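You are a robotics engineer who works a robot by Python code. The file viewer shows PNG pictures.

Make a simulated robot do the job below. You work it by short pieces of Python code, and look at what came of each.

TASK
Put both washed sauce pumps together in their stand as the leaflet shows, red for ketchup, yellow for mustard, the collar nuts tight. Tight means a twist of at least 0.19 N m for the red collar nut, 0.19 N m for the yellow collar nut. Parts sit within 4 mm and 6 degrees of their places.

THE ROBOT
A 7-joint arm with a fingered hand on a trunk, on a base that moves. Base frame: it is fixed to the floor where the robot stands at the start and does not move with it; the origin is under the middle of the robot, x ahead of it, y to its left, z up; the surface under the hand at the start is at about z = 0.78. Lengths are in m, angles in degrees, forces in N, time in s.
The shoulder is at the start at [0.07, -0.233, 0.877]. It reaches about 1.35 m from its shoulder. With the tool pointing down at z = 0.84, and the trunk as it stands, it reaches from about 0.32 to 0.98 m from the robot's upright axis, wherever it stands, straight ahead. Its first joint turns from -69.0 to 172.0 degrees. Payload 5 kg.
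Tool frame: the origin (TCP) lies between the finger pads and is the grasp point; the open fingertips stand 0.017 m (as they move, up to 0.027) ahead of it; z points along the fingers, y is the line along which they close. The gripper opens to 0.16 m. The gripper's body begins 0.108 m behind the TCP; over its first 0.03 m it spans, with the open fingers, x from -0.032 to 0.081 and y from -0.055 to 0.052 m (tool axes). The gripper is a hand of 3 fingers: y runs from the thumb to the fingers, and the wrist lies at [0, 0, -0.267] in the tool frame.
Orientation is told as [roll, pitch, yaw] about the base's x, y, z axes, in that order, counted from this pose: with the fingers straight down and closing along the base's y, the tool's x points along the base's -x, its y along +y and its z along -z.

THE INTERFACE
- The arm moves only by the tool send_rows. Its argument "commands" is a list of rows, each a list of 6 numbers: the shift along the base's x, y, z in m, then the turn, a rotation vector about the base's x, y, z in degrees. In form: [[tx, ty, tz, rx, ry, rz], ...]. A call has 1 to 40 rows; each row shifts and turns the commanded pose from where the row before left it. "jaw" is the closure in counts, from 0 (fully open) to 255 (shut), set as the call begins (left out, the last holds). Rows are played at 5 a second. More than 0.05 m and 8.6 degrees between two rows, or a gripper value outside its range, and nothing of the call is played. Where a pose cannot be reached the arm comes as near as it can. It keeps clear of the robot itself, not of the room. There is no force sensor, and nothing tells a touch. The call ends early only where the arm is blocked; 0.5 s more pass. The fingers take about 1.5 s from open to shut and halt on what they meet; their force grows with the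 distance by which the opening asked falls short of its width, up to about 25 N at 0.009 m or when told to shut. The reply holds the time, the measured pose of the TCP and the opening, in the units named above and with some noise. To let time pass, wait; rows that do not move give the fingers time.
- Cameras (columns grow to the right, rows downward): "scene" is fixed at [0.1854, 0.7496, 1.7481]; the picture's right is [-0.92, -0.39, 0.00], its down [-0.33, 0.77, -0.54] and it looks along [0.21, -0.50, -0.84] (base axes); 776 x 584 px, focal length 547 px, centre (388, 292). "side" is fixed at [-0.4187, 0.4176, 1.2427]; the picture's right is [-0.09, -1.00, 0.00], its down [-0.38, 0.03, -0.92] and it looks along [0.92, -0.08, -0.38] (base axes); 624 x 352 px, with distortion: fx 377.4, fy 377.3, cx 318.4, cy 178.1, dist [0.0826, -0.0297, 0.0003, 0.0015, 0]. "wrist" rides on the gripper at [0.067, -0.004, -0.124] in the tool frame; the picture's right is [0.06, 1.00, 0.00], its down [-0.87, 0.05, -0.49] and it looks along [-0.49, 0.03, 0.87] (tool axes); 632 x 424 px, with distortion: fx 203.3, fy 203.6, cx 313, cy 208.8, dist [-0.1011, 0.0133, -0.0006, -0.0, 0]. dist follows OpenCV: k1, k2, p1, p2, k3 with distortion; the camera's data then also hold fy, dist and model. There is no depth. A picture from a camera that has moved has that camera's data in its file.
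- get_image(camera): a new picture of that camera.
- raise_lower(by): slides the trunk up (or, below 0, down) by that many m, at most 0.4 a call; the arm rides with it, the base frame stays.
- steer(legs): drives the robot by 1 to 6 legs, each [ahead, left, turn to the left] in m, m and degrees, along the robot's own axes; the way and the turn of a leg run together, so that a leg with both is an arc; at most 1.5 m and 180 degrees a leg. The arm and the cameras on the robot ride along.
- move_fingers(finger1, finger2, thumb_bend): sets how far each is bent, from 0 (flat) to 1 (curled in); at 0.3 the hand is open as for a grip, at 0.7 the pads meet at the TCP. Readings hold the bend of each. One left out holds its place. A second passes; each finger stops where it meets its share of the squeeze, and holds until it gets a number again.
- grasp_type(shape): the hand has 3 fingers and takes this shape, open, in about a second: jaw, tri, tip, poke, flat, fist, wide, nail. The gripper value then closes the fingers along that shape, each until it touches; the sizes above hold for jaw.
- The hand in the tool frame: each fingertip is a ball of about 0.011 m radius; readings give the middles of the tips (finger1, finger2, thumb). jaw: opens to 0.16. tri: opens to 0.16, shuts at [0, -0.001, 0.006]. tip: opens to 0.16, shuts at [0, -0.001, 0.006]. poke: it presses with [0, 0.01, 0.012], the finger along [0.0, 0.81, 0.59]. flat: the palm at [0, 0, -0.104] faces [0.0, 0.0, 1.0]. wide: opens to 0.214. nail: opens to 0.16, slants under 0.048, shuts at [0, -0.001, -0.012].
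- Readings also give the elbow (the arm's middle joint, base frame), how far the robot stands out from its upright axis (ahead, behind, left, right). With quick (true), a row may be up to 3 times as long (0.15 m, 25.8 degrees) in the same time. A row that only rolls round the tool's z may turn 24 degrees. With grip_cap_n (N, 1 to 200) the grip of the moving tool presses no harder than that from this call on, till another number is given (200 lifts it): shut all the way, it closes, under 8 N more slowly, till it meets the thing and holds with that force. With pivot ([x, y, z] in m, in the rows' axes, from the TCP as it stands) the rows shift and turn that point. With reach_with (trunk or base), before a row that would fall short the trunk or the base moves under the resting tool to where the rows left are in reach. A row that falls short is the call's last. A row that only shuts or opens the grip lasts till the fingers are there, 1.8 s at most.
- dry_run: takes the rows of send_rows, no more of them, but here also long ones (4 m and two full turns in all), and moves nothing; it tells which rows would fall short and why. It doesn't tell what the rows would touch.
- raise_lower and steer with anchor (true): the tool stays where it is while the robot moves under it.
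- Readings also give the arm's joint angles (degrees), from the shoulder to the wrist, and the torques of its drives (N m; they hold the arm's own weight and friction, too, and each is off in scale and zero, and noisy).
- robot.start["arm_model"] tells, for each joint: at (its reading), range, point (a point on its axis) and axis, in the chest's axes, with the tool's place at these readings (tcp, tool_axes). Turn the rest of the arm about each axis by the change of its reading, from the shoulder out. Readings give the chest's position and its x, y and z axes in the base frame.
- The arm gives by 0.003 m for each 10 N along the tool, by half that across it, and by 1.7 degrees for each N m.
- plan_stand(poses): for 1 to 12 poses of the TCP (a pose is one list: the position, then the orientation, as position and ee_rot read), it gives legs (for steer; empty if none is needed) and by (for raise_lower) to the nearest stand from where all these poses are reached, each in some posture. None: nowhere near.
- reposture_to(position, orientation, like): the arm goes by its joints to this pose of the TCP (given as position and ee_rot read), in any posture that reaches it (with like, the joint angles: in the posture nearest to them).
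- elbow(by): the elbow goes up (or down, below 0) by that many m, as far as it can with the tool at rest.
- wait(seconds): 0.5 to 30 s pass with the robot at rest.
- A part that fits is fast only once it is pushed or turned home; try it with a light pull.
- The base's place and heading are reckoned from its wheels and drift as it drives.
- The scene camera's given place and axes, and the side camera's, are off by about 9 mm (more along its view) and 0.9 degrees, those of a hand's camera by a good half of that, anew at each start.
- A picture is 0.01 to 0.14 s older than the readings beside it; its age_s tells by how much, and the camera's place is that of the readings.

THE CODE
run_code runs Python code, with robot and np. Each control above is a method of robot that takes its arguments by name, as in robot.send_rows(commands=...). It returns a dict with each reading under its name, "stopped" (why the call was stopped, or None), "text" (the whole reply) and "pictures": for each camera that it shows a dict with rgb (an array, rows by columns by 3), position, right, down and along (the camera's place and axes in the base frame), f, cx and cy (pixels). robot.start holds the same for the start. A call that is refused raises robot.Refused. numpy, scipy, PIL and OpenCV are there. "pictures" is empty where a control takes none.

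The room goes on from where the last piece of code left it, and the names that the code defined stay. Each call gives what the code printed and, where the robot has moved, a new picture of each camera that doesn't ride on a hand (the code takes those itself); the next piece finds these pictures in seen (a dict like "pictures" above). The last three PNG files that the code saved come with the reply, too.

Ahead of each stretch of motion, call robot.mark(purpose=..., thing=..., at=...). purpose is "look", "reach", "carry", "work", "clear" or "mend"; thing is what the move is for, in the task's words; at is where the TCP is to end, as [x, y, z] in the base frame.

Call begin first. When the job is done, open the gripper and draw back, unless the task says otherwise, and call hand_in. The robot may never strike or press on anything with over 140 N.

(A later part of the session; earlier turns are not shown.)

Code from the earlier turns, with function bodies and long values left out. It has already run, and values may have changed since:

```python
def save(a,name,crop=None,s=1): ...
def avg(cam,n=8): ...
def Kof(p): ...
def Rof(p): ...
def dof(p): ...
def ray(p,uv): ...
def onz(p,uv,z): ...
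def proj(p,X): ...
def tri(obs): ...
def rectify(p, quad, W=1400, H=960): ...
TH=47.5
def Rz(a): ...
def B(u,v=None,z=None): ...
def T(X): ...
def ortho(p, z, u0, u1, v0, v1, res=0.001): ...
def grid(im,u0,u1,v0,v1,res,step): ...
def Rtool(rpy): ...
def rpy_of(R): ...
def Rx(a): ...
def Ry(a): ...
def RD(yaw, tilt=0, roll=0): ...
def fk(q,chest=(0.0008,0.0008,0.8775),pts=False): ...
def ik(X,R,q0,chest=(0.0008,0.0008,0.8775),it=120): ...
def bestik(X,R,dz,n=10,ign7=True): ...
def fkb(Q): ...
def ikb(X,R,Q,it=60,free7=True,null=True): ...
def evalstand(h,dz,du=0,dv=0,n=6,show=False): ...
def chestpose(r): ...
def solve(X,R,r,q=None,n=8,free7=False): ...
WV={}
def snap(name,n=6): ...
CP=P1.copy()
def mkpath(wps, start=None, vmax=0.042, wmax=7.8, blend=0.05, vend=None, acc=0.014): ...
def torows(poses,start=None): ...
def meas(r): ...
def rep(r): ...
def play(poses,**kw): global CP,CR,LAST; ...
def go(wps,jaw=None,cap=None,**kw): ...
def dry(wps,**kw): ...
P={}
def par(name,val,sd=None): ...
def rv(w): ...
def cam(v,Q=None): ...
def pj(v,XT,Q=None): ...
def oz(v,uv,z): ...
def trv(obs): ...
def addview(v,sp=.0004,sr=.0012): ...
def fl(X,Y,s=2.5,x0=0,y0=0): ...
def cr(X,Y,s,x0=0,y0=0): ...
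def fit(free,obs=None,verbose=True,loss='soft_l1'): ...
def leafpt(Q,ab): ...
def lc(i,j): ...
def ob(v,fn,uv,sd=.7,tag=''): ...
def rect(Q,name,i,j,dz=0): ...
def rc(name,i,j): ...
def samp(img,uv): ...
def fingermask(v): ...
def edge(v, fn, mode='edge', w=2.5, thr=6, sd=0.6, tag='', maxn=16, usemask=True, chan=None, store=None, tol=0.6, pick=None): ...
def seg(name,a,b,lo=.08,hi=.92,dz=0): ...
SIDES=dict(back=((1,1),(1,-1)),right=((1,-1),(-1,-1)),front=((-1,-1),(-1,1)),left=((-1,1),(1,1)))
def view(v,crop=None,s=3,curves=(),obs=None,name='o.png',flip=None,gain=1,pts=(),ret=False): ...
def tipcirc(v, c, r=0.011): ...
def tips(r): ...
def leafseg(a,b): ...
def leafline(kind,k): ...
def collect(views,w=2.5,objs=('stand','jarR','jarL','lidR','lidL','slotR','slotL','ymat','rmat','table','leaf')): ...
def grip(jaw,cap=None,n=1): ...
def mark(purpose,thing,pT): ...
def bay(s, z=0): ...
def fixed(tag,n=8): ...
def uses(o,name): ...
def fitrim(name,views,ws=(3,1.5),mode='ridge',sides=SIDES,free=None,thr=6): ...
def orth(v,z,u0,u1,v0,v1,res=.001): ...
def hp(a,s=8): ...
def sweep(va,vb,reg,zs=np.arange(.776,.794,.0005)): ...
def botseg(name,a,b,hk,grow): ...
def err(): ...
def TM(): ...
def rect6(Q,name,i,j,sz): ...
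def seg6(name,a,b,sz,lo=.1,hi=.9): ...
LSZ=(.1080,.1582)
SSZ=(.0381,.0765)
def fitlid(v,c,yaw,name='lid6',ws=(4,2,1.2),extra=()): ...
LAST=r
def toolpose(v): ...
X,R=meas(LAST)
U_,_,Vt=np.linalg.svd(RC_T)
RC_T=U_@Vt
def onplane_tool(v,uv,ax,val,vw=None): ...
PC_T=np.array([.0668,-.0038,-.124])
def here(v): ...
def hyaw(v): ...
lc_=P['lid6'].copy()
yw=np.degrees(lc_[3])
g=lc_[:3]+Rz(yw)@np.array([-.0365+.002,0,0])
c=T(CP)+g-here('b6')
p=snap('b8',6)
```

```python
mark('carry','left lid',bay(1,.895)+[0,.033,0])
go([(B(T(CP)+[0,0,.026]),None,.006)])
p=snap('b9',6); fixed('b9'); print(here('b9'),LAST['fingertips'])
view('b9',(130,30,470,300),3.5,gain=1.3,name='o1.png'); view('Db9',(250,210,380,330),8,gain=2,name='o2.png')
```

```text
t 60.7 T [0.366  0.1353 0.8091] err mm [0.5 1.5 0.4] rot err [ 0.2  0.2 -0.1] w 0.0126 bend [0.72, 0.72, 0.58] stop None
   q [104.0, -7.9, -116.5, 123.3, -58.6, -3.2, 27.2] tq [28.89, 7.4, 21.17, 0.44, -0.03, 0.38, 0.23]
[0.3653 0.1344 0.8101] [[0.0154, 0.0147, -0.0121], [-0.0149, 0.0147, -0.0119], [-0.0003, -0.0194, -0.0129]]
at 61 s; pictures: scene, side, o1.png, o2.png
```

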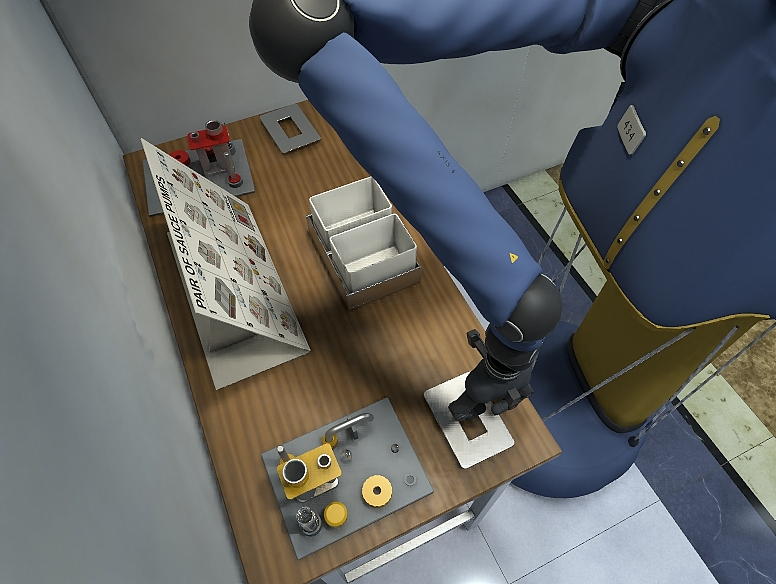

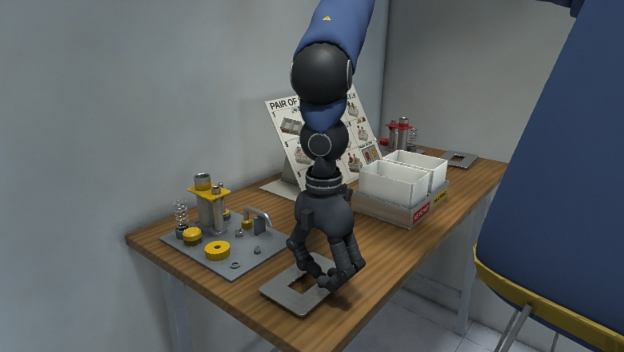

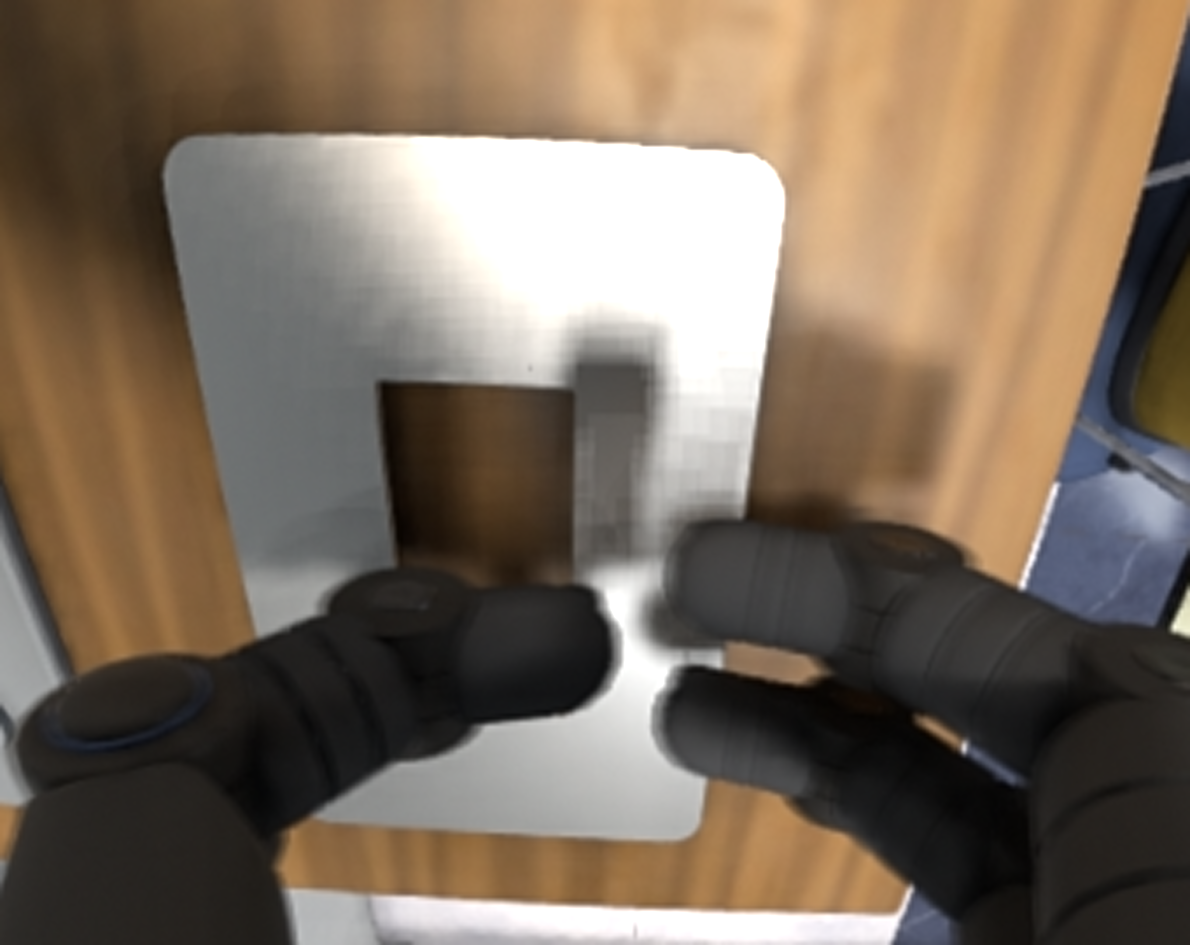

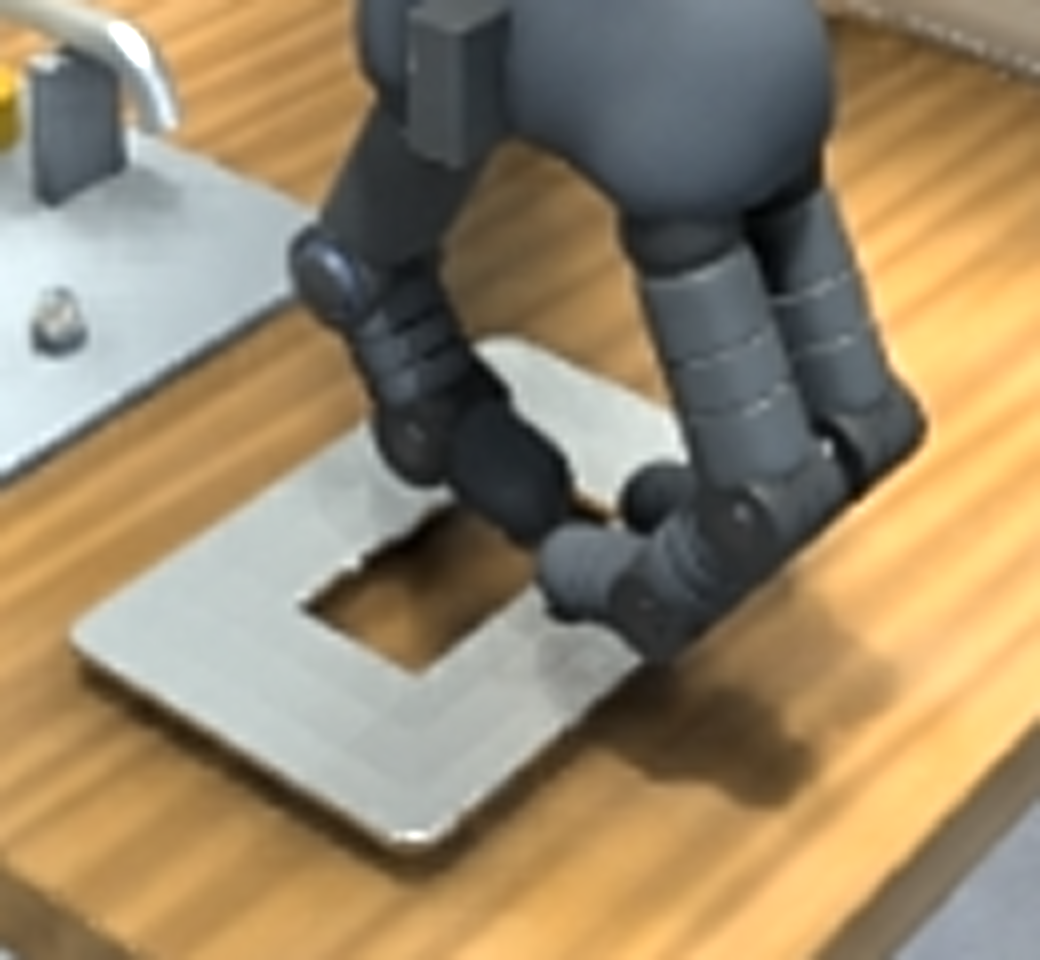

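```python
for v in ('S','Sb2','Sb4','Sb6','Sb8','Sb9','D','Db4','Db6','Db8','Db9'):
    par('lidH',P['lidL'],[1,1,1e-5,1,1e-5,1e-5]); L=[]
    for k in SIDES.values(): edge(v,seg('lidH',*k),w=1.5,thr=8,store=L,tol=.4)
    SD,_=fit(['lidH'],L,verbose=False,loss='cauchy'); print(v,P['lidH'][[0,1,3]],SD['lidH'][[0,1,3]])
del P['lidH']
print(robot.get_image(camera='wrist')['text'])
a=view('b4',(130,160,230,240),7,gain=2,ret=True); b=view('b4',(400,160,500,240),7,gain=2,ret=True)
c_=view('b8',(230,175,330,255),7,gain=2,ret=True); d=view('b8',(320,175,420,255),7,gain=2,ret=True)
save(np.vstack([np.hstack([a,b]),np.hstack([c_,d])]),'o1.png')
```

```text
S [ 0.3998  0.1334 -0.0183] [0.0002 0.0002 0.0043]
Sb2 [ 0.4002  0.1335 -0.0219] [0.0003 0.0003 0.0069]
Sb4 [ 0.3996  0.1329 -0.018 ] [0.0003 0.0004 0.0062]
Sb6 [ 0.3998  0.1326 -0.0176] [0.0002 0.0002 0.0048]
Sb8 [ 0.3999  0.1326 -0.0171] [0.0002 0.0002 0.0048]
Sb9 [ 0.3998  0.1326 -0.0179] [0.0002 0.0002 0.0048]
D [ 0.3996  0.134  -0.0154] [0.0003 0.0003 0.0062]
Db4 [ 0.3991  0.1334 -0.0136] [0.0003 0.0005 0.0071]
Db6 [ 0.3998  0.1334 -0.0186] [0.0004 0.0003 0.0089]
Db8 [ 0.4002  0.1336 -0.0171] [0.0004 0.0003 0.0083]
Db9 [ 0.3997  0.1335 -0.0211] [0.0004 0.0003 0.0093]
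taken
at 61 s; pictures: o1.png
```

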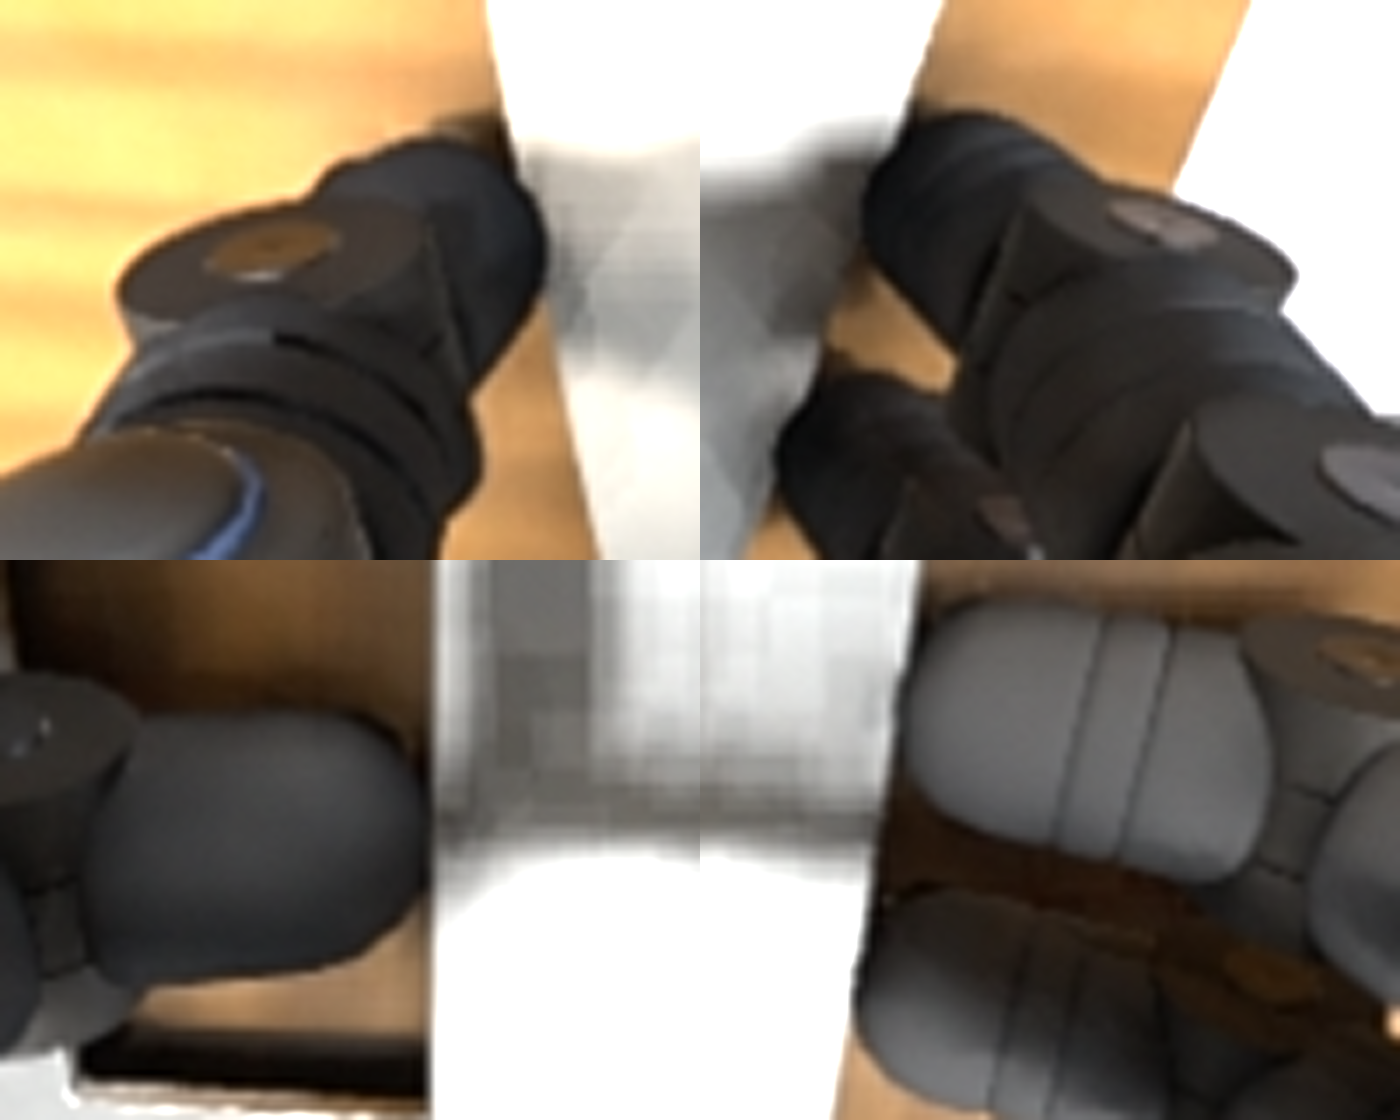

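```python
print('corner L',oz('b2',cr(1110,102,2.4),.785),oz('b6',cr(836,608,2.2),.785),oz('S',[560,455],.785),oz('w0',cr(592,48,2),.785))
print('front edge',oz('b2',[cr(900,68,2.4),cr(600,51,2.4)],.785),oz('b6',[cr(1000,10,2.2),cr(921,340,2.2)],.785))
print('left edge',oz('b2',[cr(1073,253,2.4),cr(995,505,2.4)],.785),oz('b6',[cr(700,603,2.2),cr(480,592,2.2)],.785))
print('corner R',oz('S',cr(850,50,4,120,80),.785), 'right edge',oz('a3',[cr(208,0,2.4),cr(252,143,2.4),cr(322,357,2.4)],.785))
l0=np.array([.3998,.1330,.8015]); l1=np.array([.3135,.2125,.8015])
wp=[(B([.39,.134,.84]),RD(150)),(B(l0+[0,0,.02]),RD(179)),(B(l0),None),(B(l1),RD(134)),(B(l1+[0,0,-.01]),None),(B(l1+[0,0,.12]),None),(B(bay(1,.94)),RD(89))]
dry(wp)
for nm,pT,yw_ in (('L',l1,134),('R',[.30,-.79,.795],44),('R0',[.42,-.745,.80],3)): print(nm,solve(B(pT),RD(yw_),LAST))
view('S',(400,140,600,260),6,name='o1.png',gain=1.4)
```

```text
corner L [0.2774 0.2554 0.785 ] [0.2779 0.2532 0.785 ] [0.2852 0.2628 0.785 ] [0.2787 0.2579 0.785 ]
front edge [[0.2758 0.1762 0.785 ]
 [0.275  0.0724 0.785 ]] [[0.2755 0.007  0.785 ]
 [0.2755 0.1084 0.785 ]]
left edge [[0.33   0.2559 0.785 ]
 [0.4462 0.2545 0.785 ]] [[0.3515 0.2515 0.785 ]
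 [0.4691 0.2511 0.785 ]]
corner R [ 0.2635 -0.8331  0.785 ] right edge [[ 0.2949 -0.8317  0.785 ]
 [ 0.3603 -0.8364  0.785 ]
 [ 0.492  -0.8362  0.785 ]]
34 rows: every row is in reach
fingertips at the last pose, as now bent (base frame): [[0.46, 0.131, 0.953], [0.438, 0.151, 0.953], [0.467, 0.161, 0.954]]
L (array([  98.0988,  -16.0748, -111.237 ,  119.9288,  -65.8639,   -4.6359,  -11.4621]), np.float64(6.9252332814556645), array([ 0.5083, -0.1224,  1.3382]))
R (array([  97.2843,   89.2929, -112.5368,  101.1888,  -74.8858,   -2.9304,  -43.5264]), np.float64(9.114184409156579), array([-0.1097, -0.7663,  1.2683]))
R0 (array([ 103.4076,   75.9786, -121.4308,   96.6652,  -71.2453,    0.9912,    5.9554]), np.float64(12.754655912851192), array([ 0.0167, -0.7664,  1.2968]))
at 61 s; pictures: scene, side, o1.png
```

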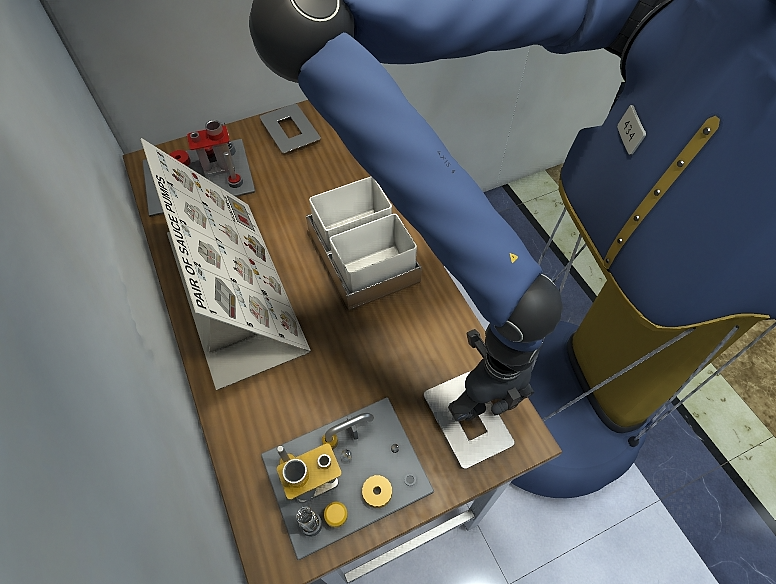

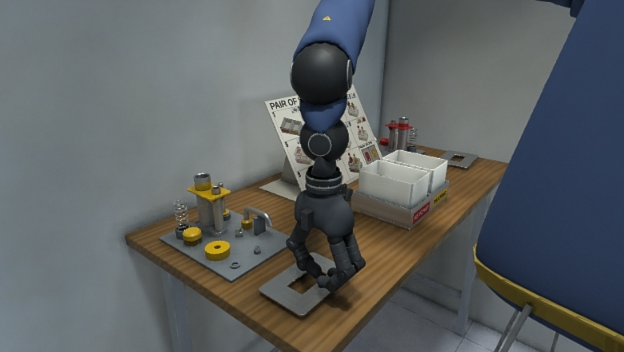

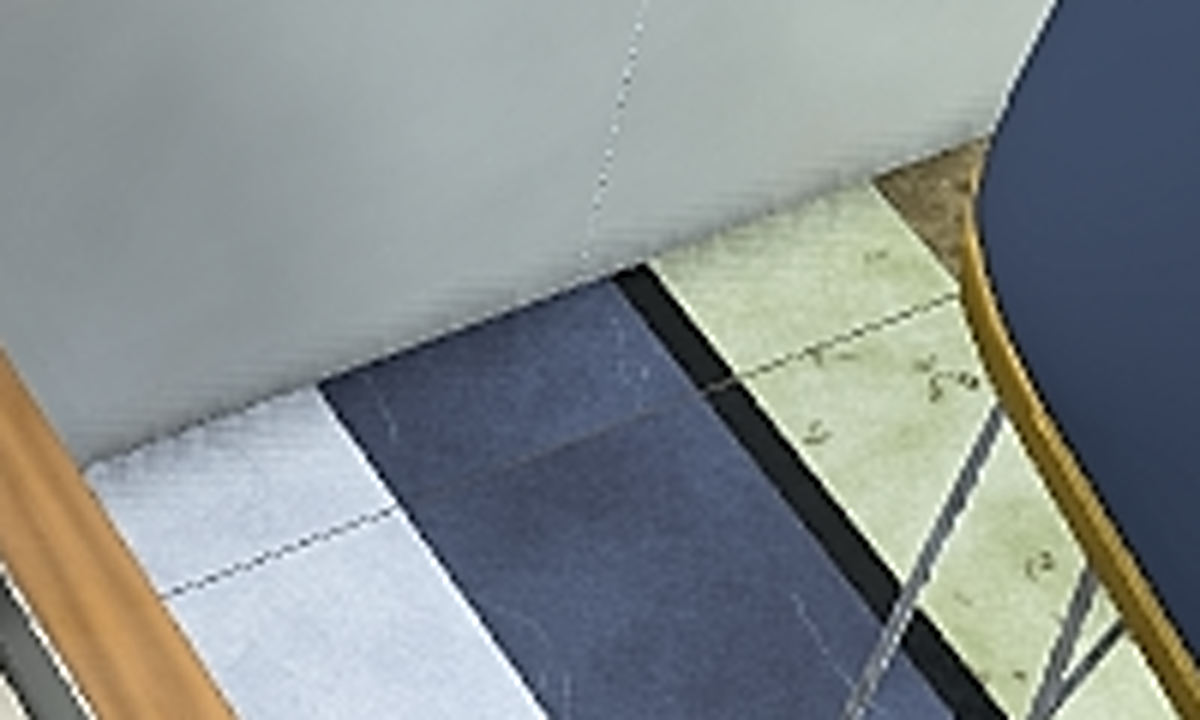

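```python
mark('mend','left lid',l0)
go([(B([.372,.134,.835]),RD(105)),(B(l0+[0,0,.045]),RD(179))],blend=.015,jaw=120)
r=robot.grasp_type(shape='wide'); LAST=r
p=snap('c0',6); cv=fitlid('c0',[.3998,.1330,.7926],-1); lc_=P['lid6'].copy(); print(here('c0'),hyaw('c0'))
c=T(CP)+lc_[:3]-here('c0'); c[2]=.8015
go([(B(c+[0,0,.02]),RD(180+np.degrees(lc_[3])),.012),(B(c),None,.007)],blend=0,jaw=50)
r=grip(255,6)
p=snap('c1',6); cv=fitlid('c1',[.3998,.1330,.7926],-1); print('rel',P['lid6'][:3]-here('c1'))
view('c1',s=2.2,curves=cv,name='o1.png')
```

```text
t 64.1 T [0.3997 0.1342 0.8457] err mm [-0.1  1.2 -0.8] rot err [ 0.1  0.1 -0.1] w 0.0844 bend [0.49, 0.49, 0.49] stop None
   q [113.1, -8.8, -119.8, 121.9, -50.4, 3.3, -64.3] tq [29.5, 13.19, 19.31, -2.48, 0.02, 0.31, 0.34]
rms px {'c0': 0.22}
lid6 [0.3996 0.133  0.7939] [-1.0694  0.2703  0.0044] [0.0001 0.0001 0.0002]
[0.3992 0.1339 0.8467] -181.04895421185117
t 66.7 T [0.4011 0.1323 0.8016] err mm [0.9 0.2 0.1] rot err [ 0.2  0.1 -0.1] w 0.1657 bend [0.27, 0.27, 0.29] stop None
   q [109.7, -10.2, -123.2, 120.1, -49.0, 0.0, -65.4] tq [29.8, 11.0, 19.82, -0.53, -0.07, 0.24, 0.27]
t 68.5 T [0.4018 0.1324 0.8026] err mm [1.6 0.3 1.1] rot err [ 0.2 -0.  -0. ] w 0.1525 bend [0.34, 0.34, 0.31] stop None
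   q [109.8, -10.1, -123.1, 120.2, -48.9, 0.0, -65.4] tq [29.01, 11.4, 17.05, -0.57, -0.5, 0.48, 0.21]
   tips [[0.0148, 0.0831, 0.0074], [-0.0151, 0.0835, 0.0065], [-0.0001, -0.0908, 0.0044]]
rms px {'c1': 0.01}
lid6 [0.4067 0.1094 0.8663] [-4.6588 -0.8129 31.6541] [0.0052 0.1053 0.036 ]
rel [ 0.0067 -0.023   0.0636]
at 69 s; pictures: scene, side, o1.png
```

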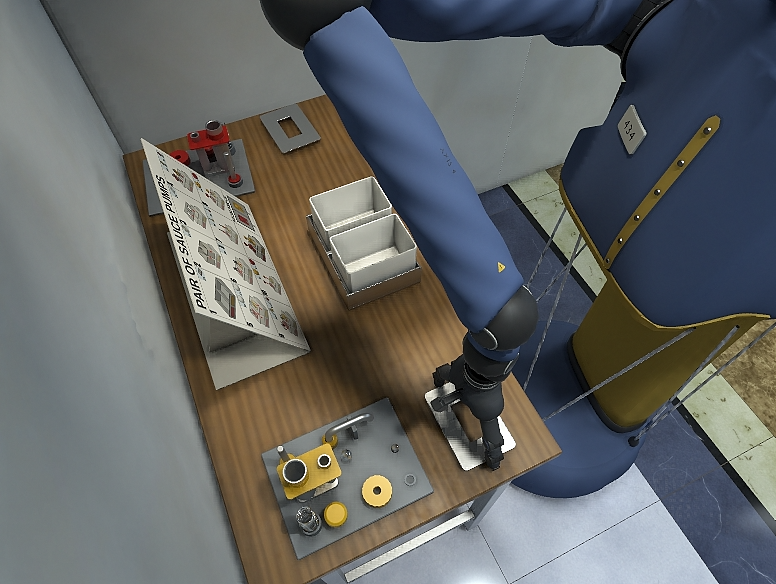

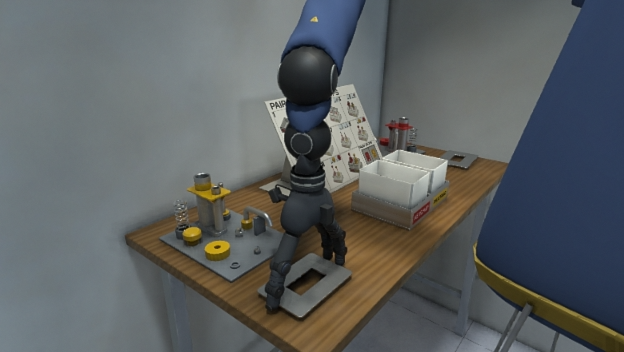

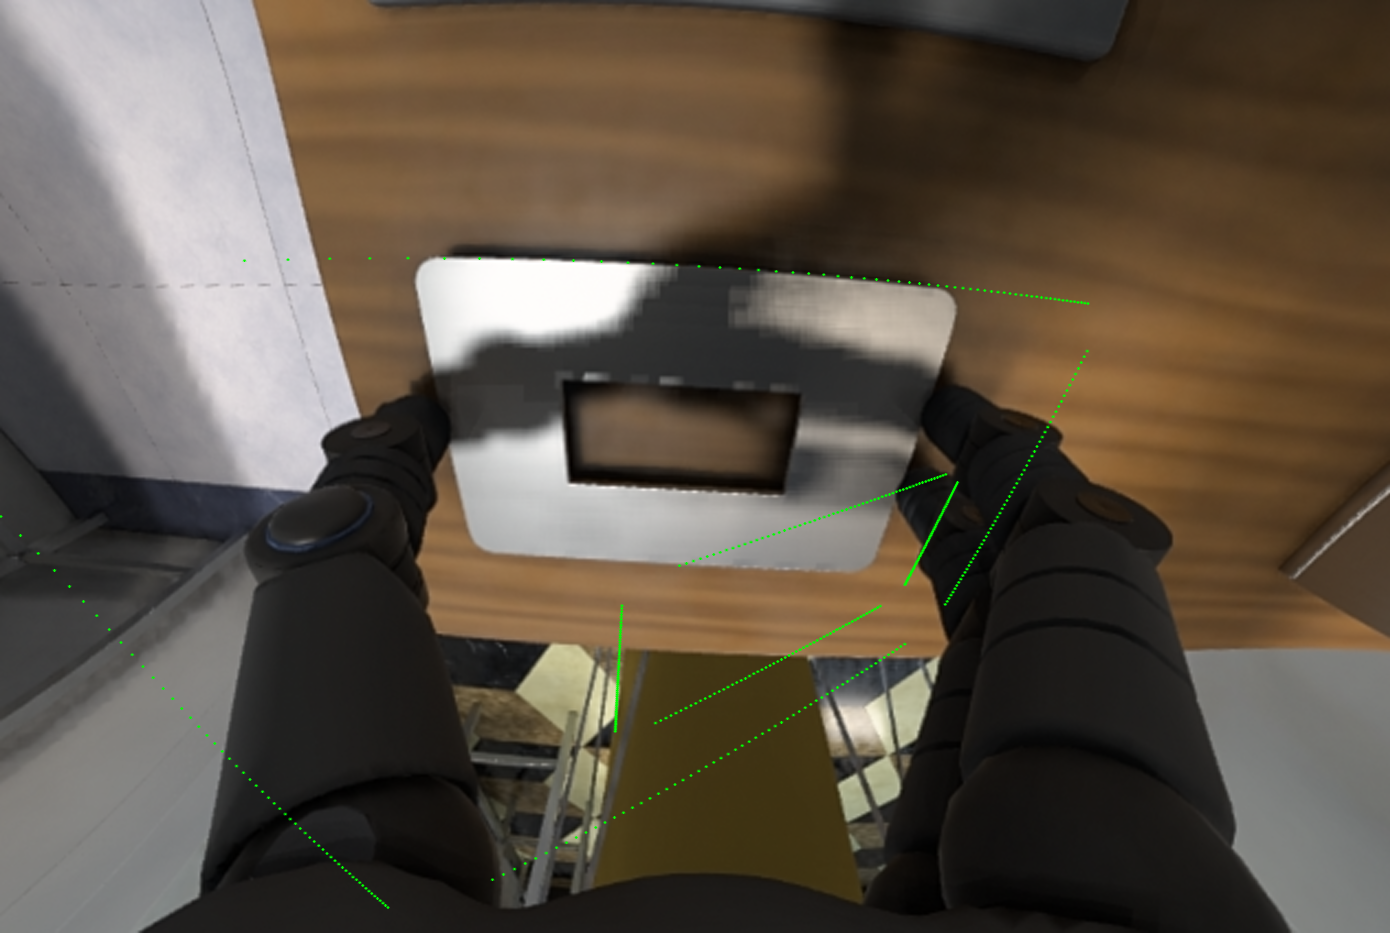

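```python
def fitlid(v,c,yaw,name='lid6',ws=(4,2,1.2),flat=False):
    par(name,list(c)+[np.radians(yaw),0,0],[.02,.02,.01,.2]+[1e-4 if flat else .1]*2)
    for w in ws:
        L=[]
        for sz in (LSZ,SSZ):
            for k in SIDES.values(): edge(v,seg6(name,*k,sz),w=w,thr=5,maxn=6,store=L,sd=.4,usemask=False)
        SD,pr=fit([name],L,loss='cauchy',verbose=(w==ws[-1]))
    print(name,P[name][:3],np.degrees(P[name][3:]),SD[name][:3],len(L)); return [seg6(name,*k,sz) for sz in (LSZ,SSZ) for k in SIDES.values()]
cv=fitlid('c1',[.3998,.1365,.7926],-1,flat=True); rel=P['lid6'][:3]-here('c1'); print('rel',rel)
l1=np.array([.3135,.2075,0])-Rz(-45)@rel; l1[2]=T(CP)[2]; print(l1)
if abs(rel[0])<.005 and abs(rel[1])<.008:
    mark('mend','left lid',l1)
    go([(B(l1),RD(134),.010)],wmax=4.5,vmax=.012)
    p=snap('c2',6); fixed('c2'); cv=fitlid('c2',here('c2')+Rz(-45)@rel,-46,flat=True); print('rel',Rz(45)@(P['lid6'][:3]-here('c2')))
    view('c2',s=2.2,curves=cv,name='o1.png')
```

```text
rms px {'c1': 0.25}
lid6 [0.3989 0.1361 0.7934] [-0.9504  0.0001  0.    ] [0.0001 0.0001 0.0001] 8
rel [-0.0011  0.0036 -0.0093]
[0.3117 0.2042 0.8015]
t 71.4 T [0.3138 0.2044 0.804 ] err mm [2.2 0.3 2.5] rot err [ 0.   0.  -0.3] w 0.1529 bend [0.34, 0.34, 0.31] stop None
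   q [101.0, -16.4, -113.2, 121.2, -62.2, -4.1, -10.3] tq [25.77, 7.97, 20.02, 1.27, 0.18, 0.4, 0.28]
rms px {'c2': 0.22}
lid6 [0.317  0.2061 0.7935] [-45.9398   0.0001   0.0001] [0.0001 0.0001 0.0001] 8
rel [ 0.0009  0.0037 -0.0093]
at 71 s; pictures: scene, side, o1.png
```

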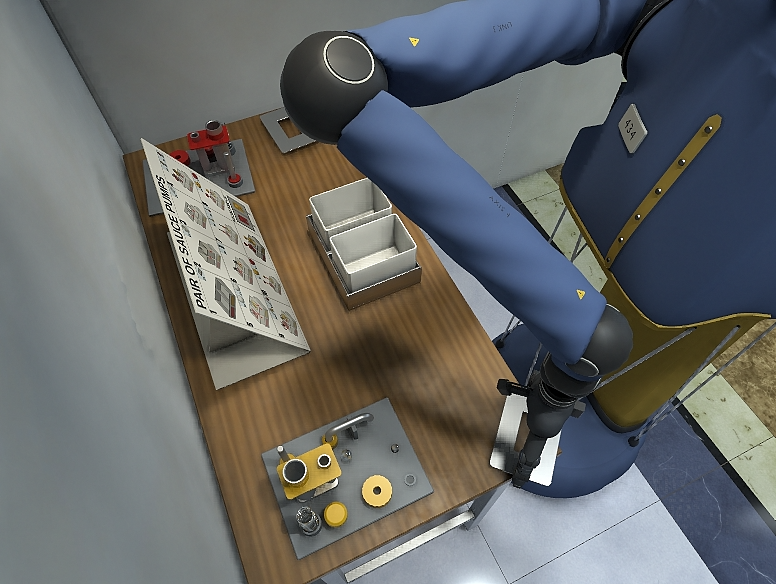

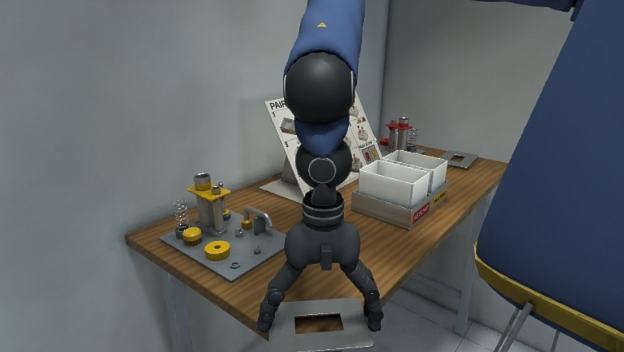

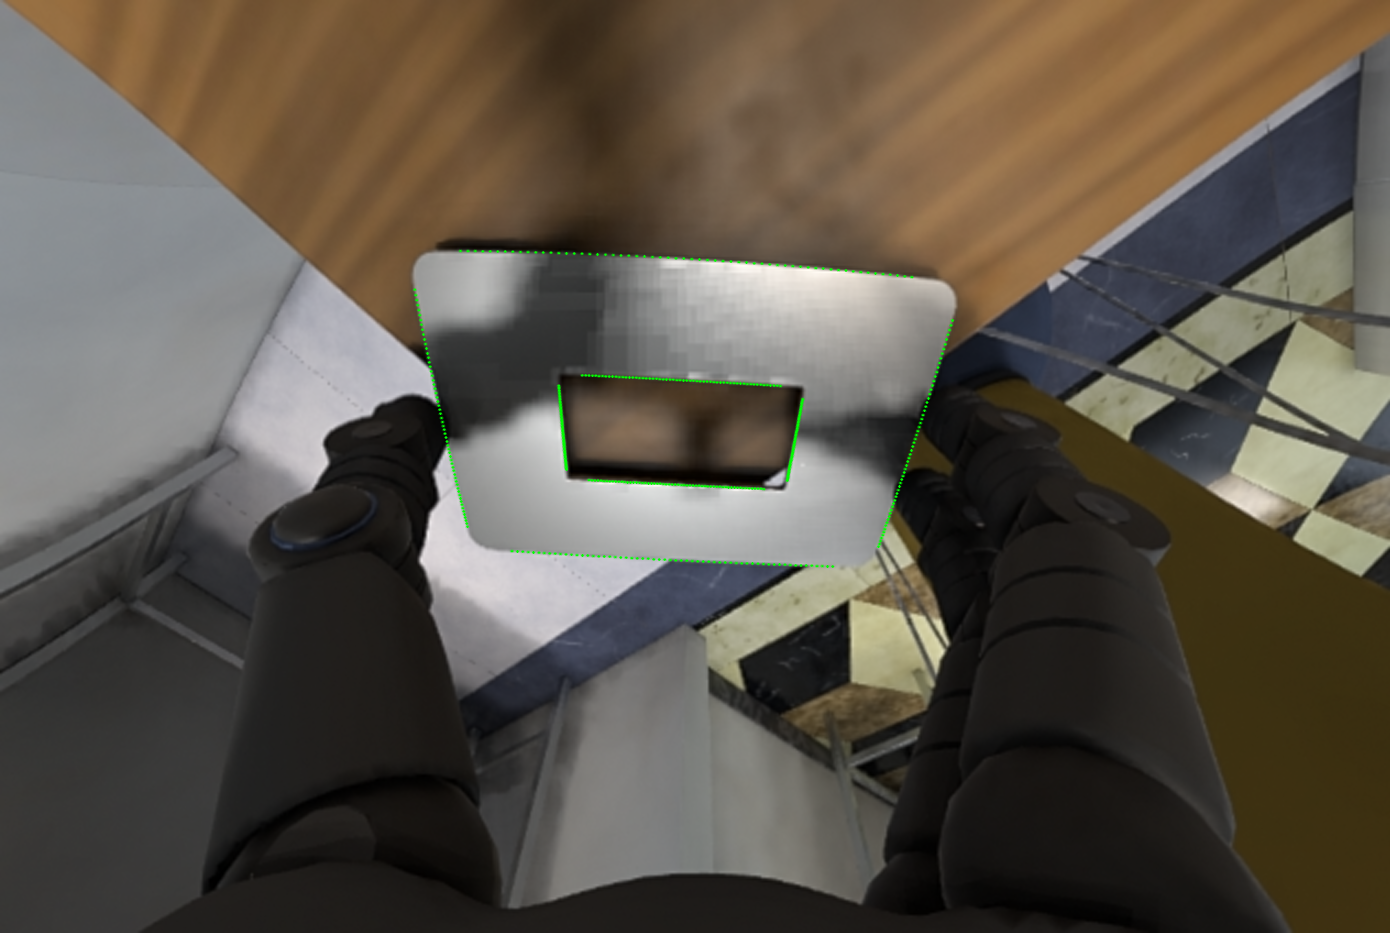

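```python
print('edges',oz('c2',[cr(1061,269,2.2),cr(985,328,2.2),cr(305,260,2.2),cr(400,340,2.2)],.785))
lc_=P['lid6'].copy(); out=Rz(-46)@np.array([-1,0,0.])
g=lc_[:3]+.002*out; g[2]=.7945
mark('mend','left lid',g)
grip(46,18)
p=snap('c3',4); e=here('c3')-T(CP); print(e)
c=g-e*[1,1,.5]
go([(B(c),RD(134),.005)])
r=grip(255,18)
p=snap('c4',6); cv=fitlid('c4',lc_[:3],-46); print('rel',Rz(46)@(P['lid6'][:3]-here('c4')))
mark('carry','left lid',bay(1,.902))
go([(B(T(CP)+[0,0,.022]),None,.008)])
p=snap('c5',6); fixed('c5'); cv=fitlid('c5',P['lid6'][:3]+here('c5')-here('c4'),-46); print('rel',Rz(46)@(P['lid6'][:3]-here('c5')))
view('c5',s=2.2,curves=cv,name='o1.png'); view('Dc5',(240,250,400,352),8,gain=1.6,name='o2.png')
```

```text
edges [[0.2763 0.0821 0.785 ]
 [0.2758 0.1102 0.785 ]
 [0.4382 0.253  0.785 ]
 [0.4015 0.2524 0.785 ]]
t 73.3 T [0.3127 0.2057 0.8009] err mm [ 1.   1.5 -0.6] rot err [-0.2  0.1 -0.2] w 0.1753 bend [0.25, 0.25, 0.22] stop None
   q [100.9, -16.6, -113.3, 121.0, -62.2, -4.0, -10.4] tq [26.92, 8.12, 22.45, 1.06, -0.02, 0.32, 0.26]
   tips [[0.0146, 0.0973, 0.0021], [-0.0152, 0.0979, 0.002], [-0.0001, -0.1001, -0.0002]]
[-0.0004  0.0002 -0.0009]
t 74.0 T [0.3157 0.2083 0.795 ] err mm [-0.3  1.   0. ] rot err [-0.3  0.1 -0.2] w 0.1753 bend [0.25, 0.25, 0.22] stop None
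   q [100.4, -16.8, -113.7, 120.2, -62.1, -4.1, -11.0] tq [27.66, 7.84, 22.39, 1.54, -0.14, 0.27, 0.25]
t 75.5 T [0.3174 0.2066 0.7979] err mm [ 1.4 -0.7  2.9] rot err [-0.1  0.1 -0.2] w 0.1559 bend [0.32, 0.32, 0.31] stop None
   q [100.5, -16.7, -113.7, 120.3, -62.0, -4.3, -10.9] tq [26.17, 8.38, 20.51, 1.78, 0.0, 0.51, 0.24]
   tips [[0.0153, 0.0848, 0.0072], [-0.0151, 0.0853, 0.0068], [0.0001, -0.09, 0.005]]
rms px {'c4': 0.22}
lid6 [0.3171 0.2081 0.7929] [-45.98     0.254    0.1502] [0.0001 0.0001 0.0001] 8
rel [ 0.0014  0.0007 -0.003 ]
t 76.6 T [0.3171 0.2072 0.8175] err mm [ 1.1 -0.1  0.5] rot err [-0.1  0.1 -0.2] w 0.1388 bend [0.41, 0.41, 0.35] stop None
   q [102.0, -16.0, -111.7, 121.2, -62.9, -2.6, -10.4] tq [27.13, 8.43, 22.78, 0.27, -0.11, 0.35, 0.21]
rms px {'c5': 0.09}
lid6 [0.3182 0.2041 0.8143] [-45.3992   0.504   -0.0015] [0.0047 0.0055 0.0096] 2
rel [ 0.003  -0.0003 -0.0032]
at 79 s; pictures: scene, side, o1.png, o2.png
```

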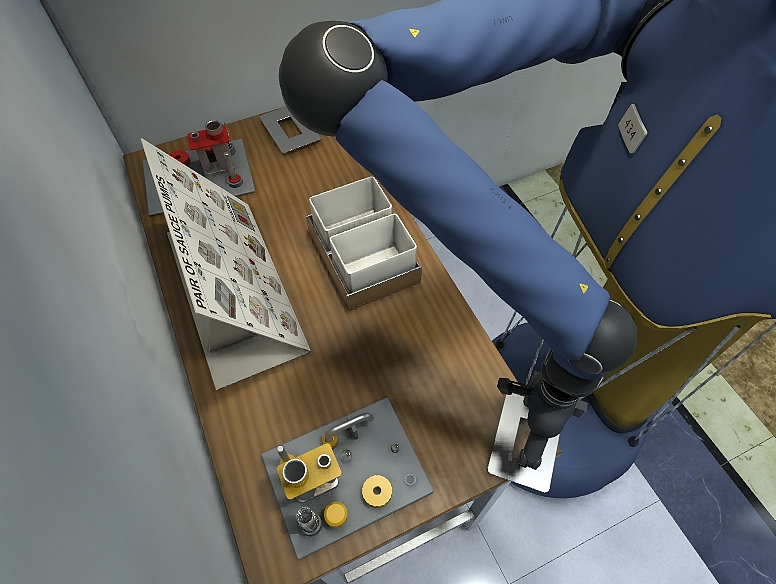

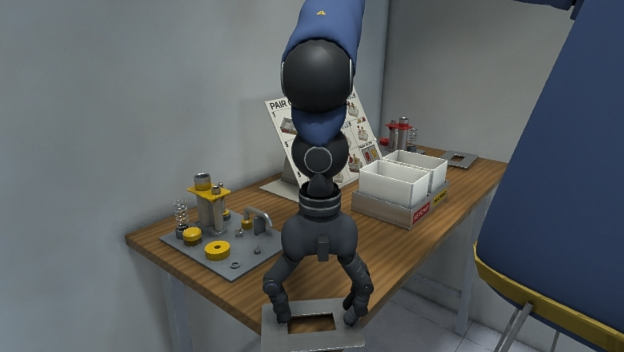

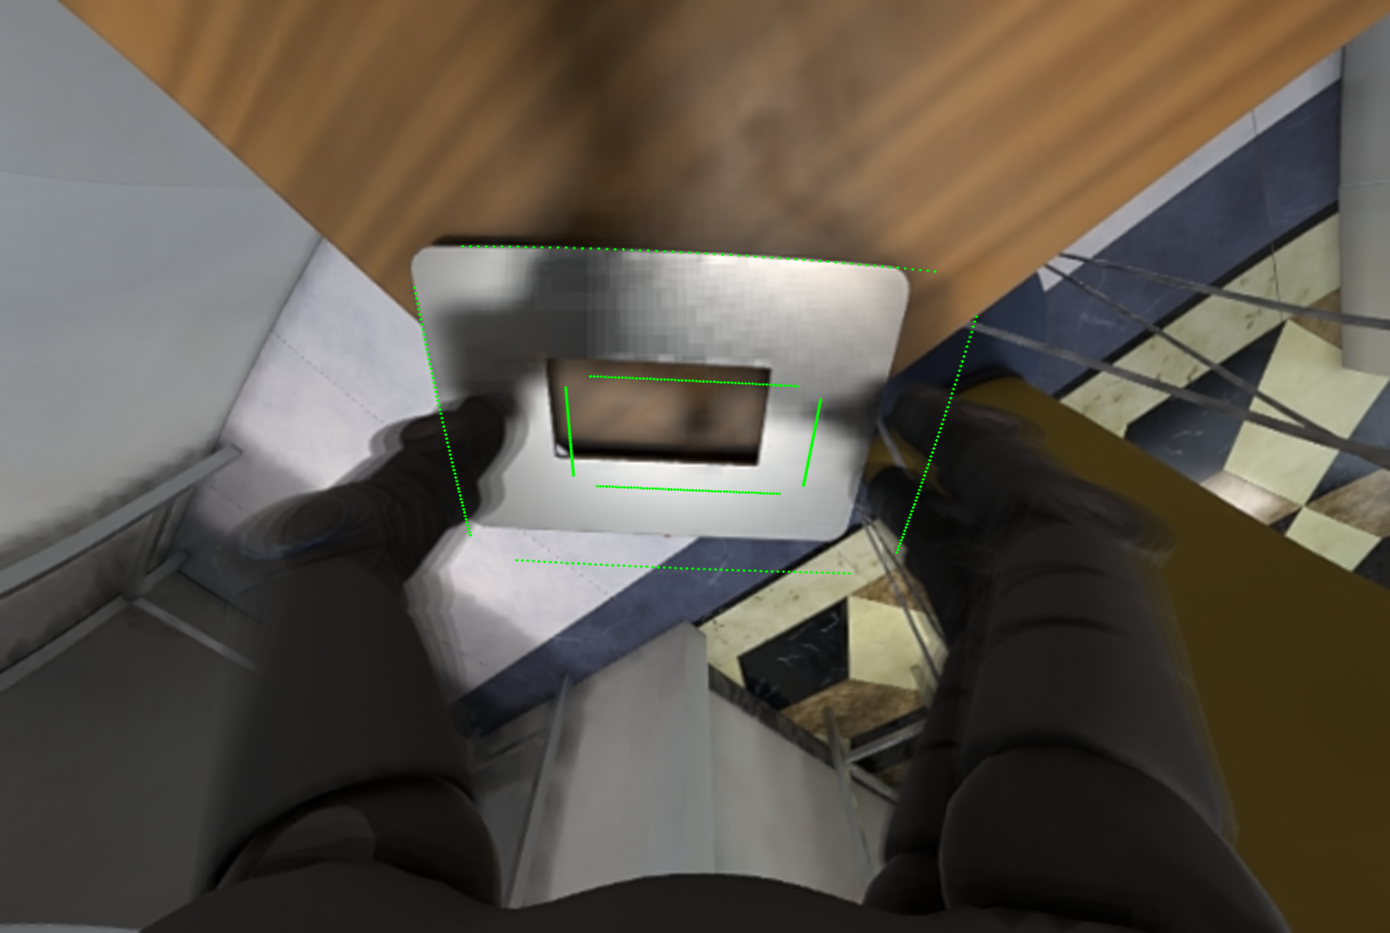

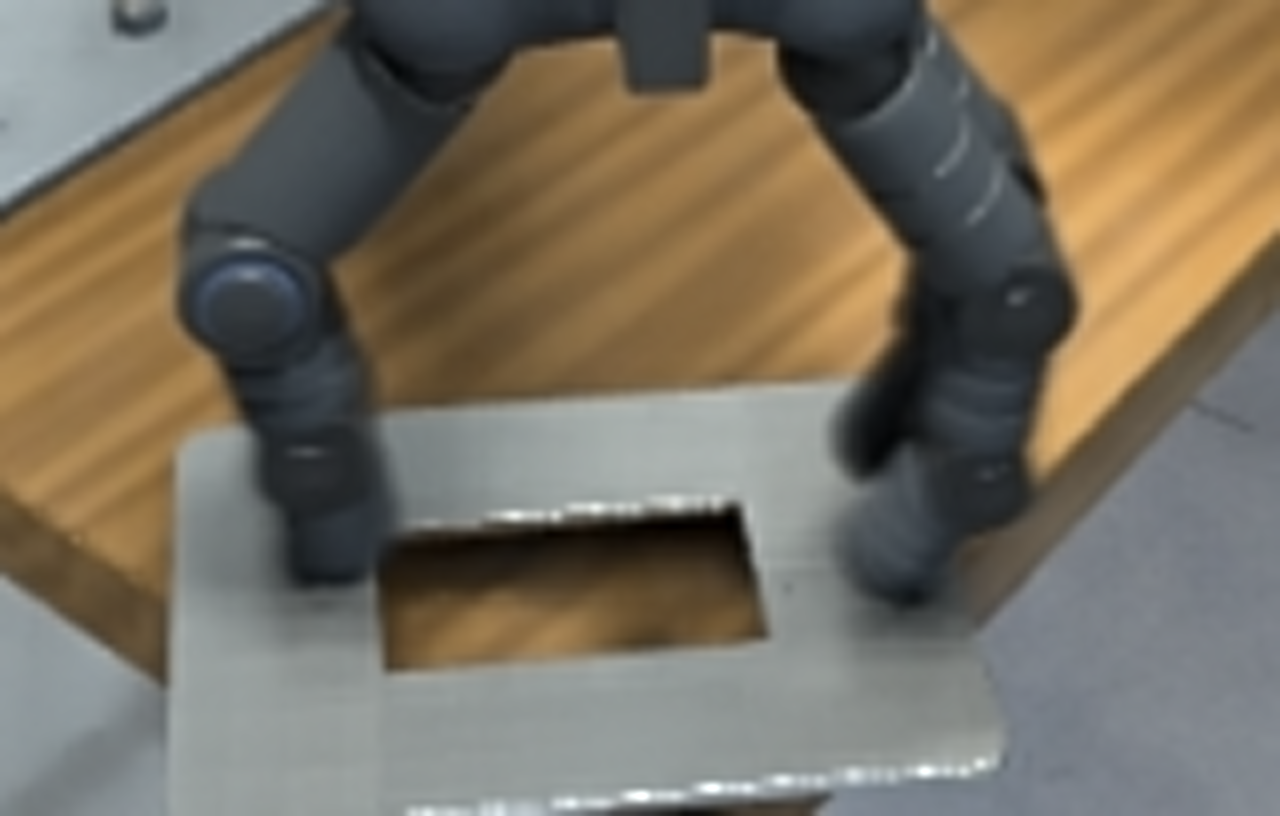

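```python
p=snap('c6',6); fixed('c6')
cv=fitlid('c6',[.3228,.2138,.793],-46,flat=True,ws=(6,3,1.2)); print(here('c6'))
a=view('Dc2',(245,235,400,352),6,gain=2,ret=True); b=view('Dc6',(245,235,400,352),6,gain=2,ret=True)
save(np.vstack([a,b]),'o1.png')
save(np.vstack([WV[k]['rgb'][100:300,100:540] for k in ('c3','c4','c6')])*1.6,'o2.png',s=2.4)
```

```text
rms px {'c6': 0.32}
lid6 [0.3258 0.2137 0.794 ] [-45.3361   0.0001   0.0001] [0.0001 0.0001 0.0002] 8
[0.3163 0.2065 0.8174]
at 81 s; pictures: o1.png, o2.png
```

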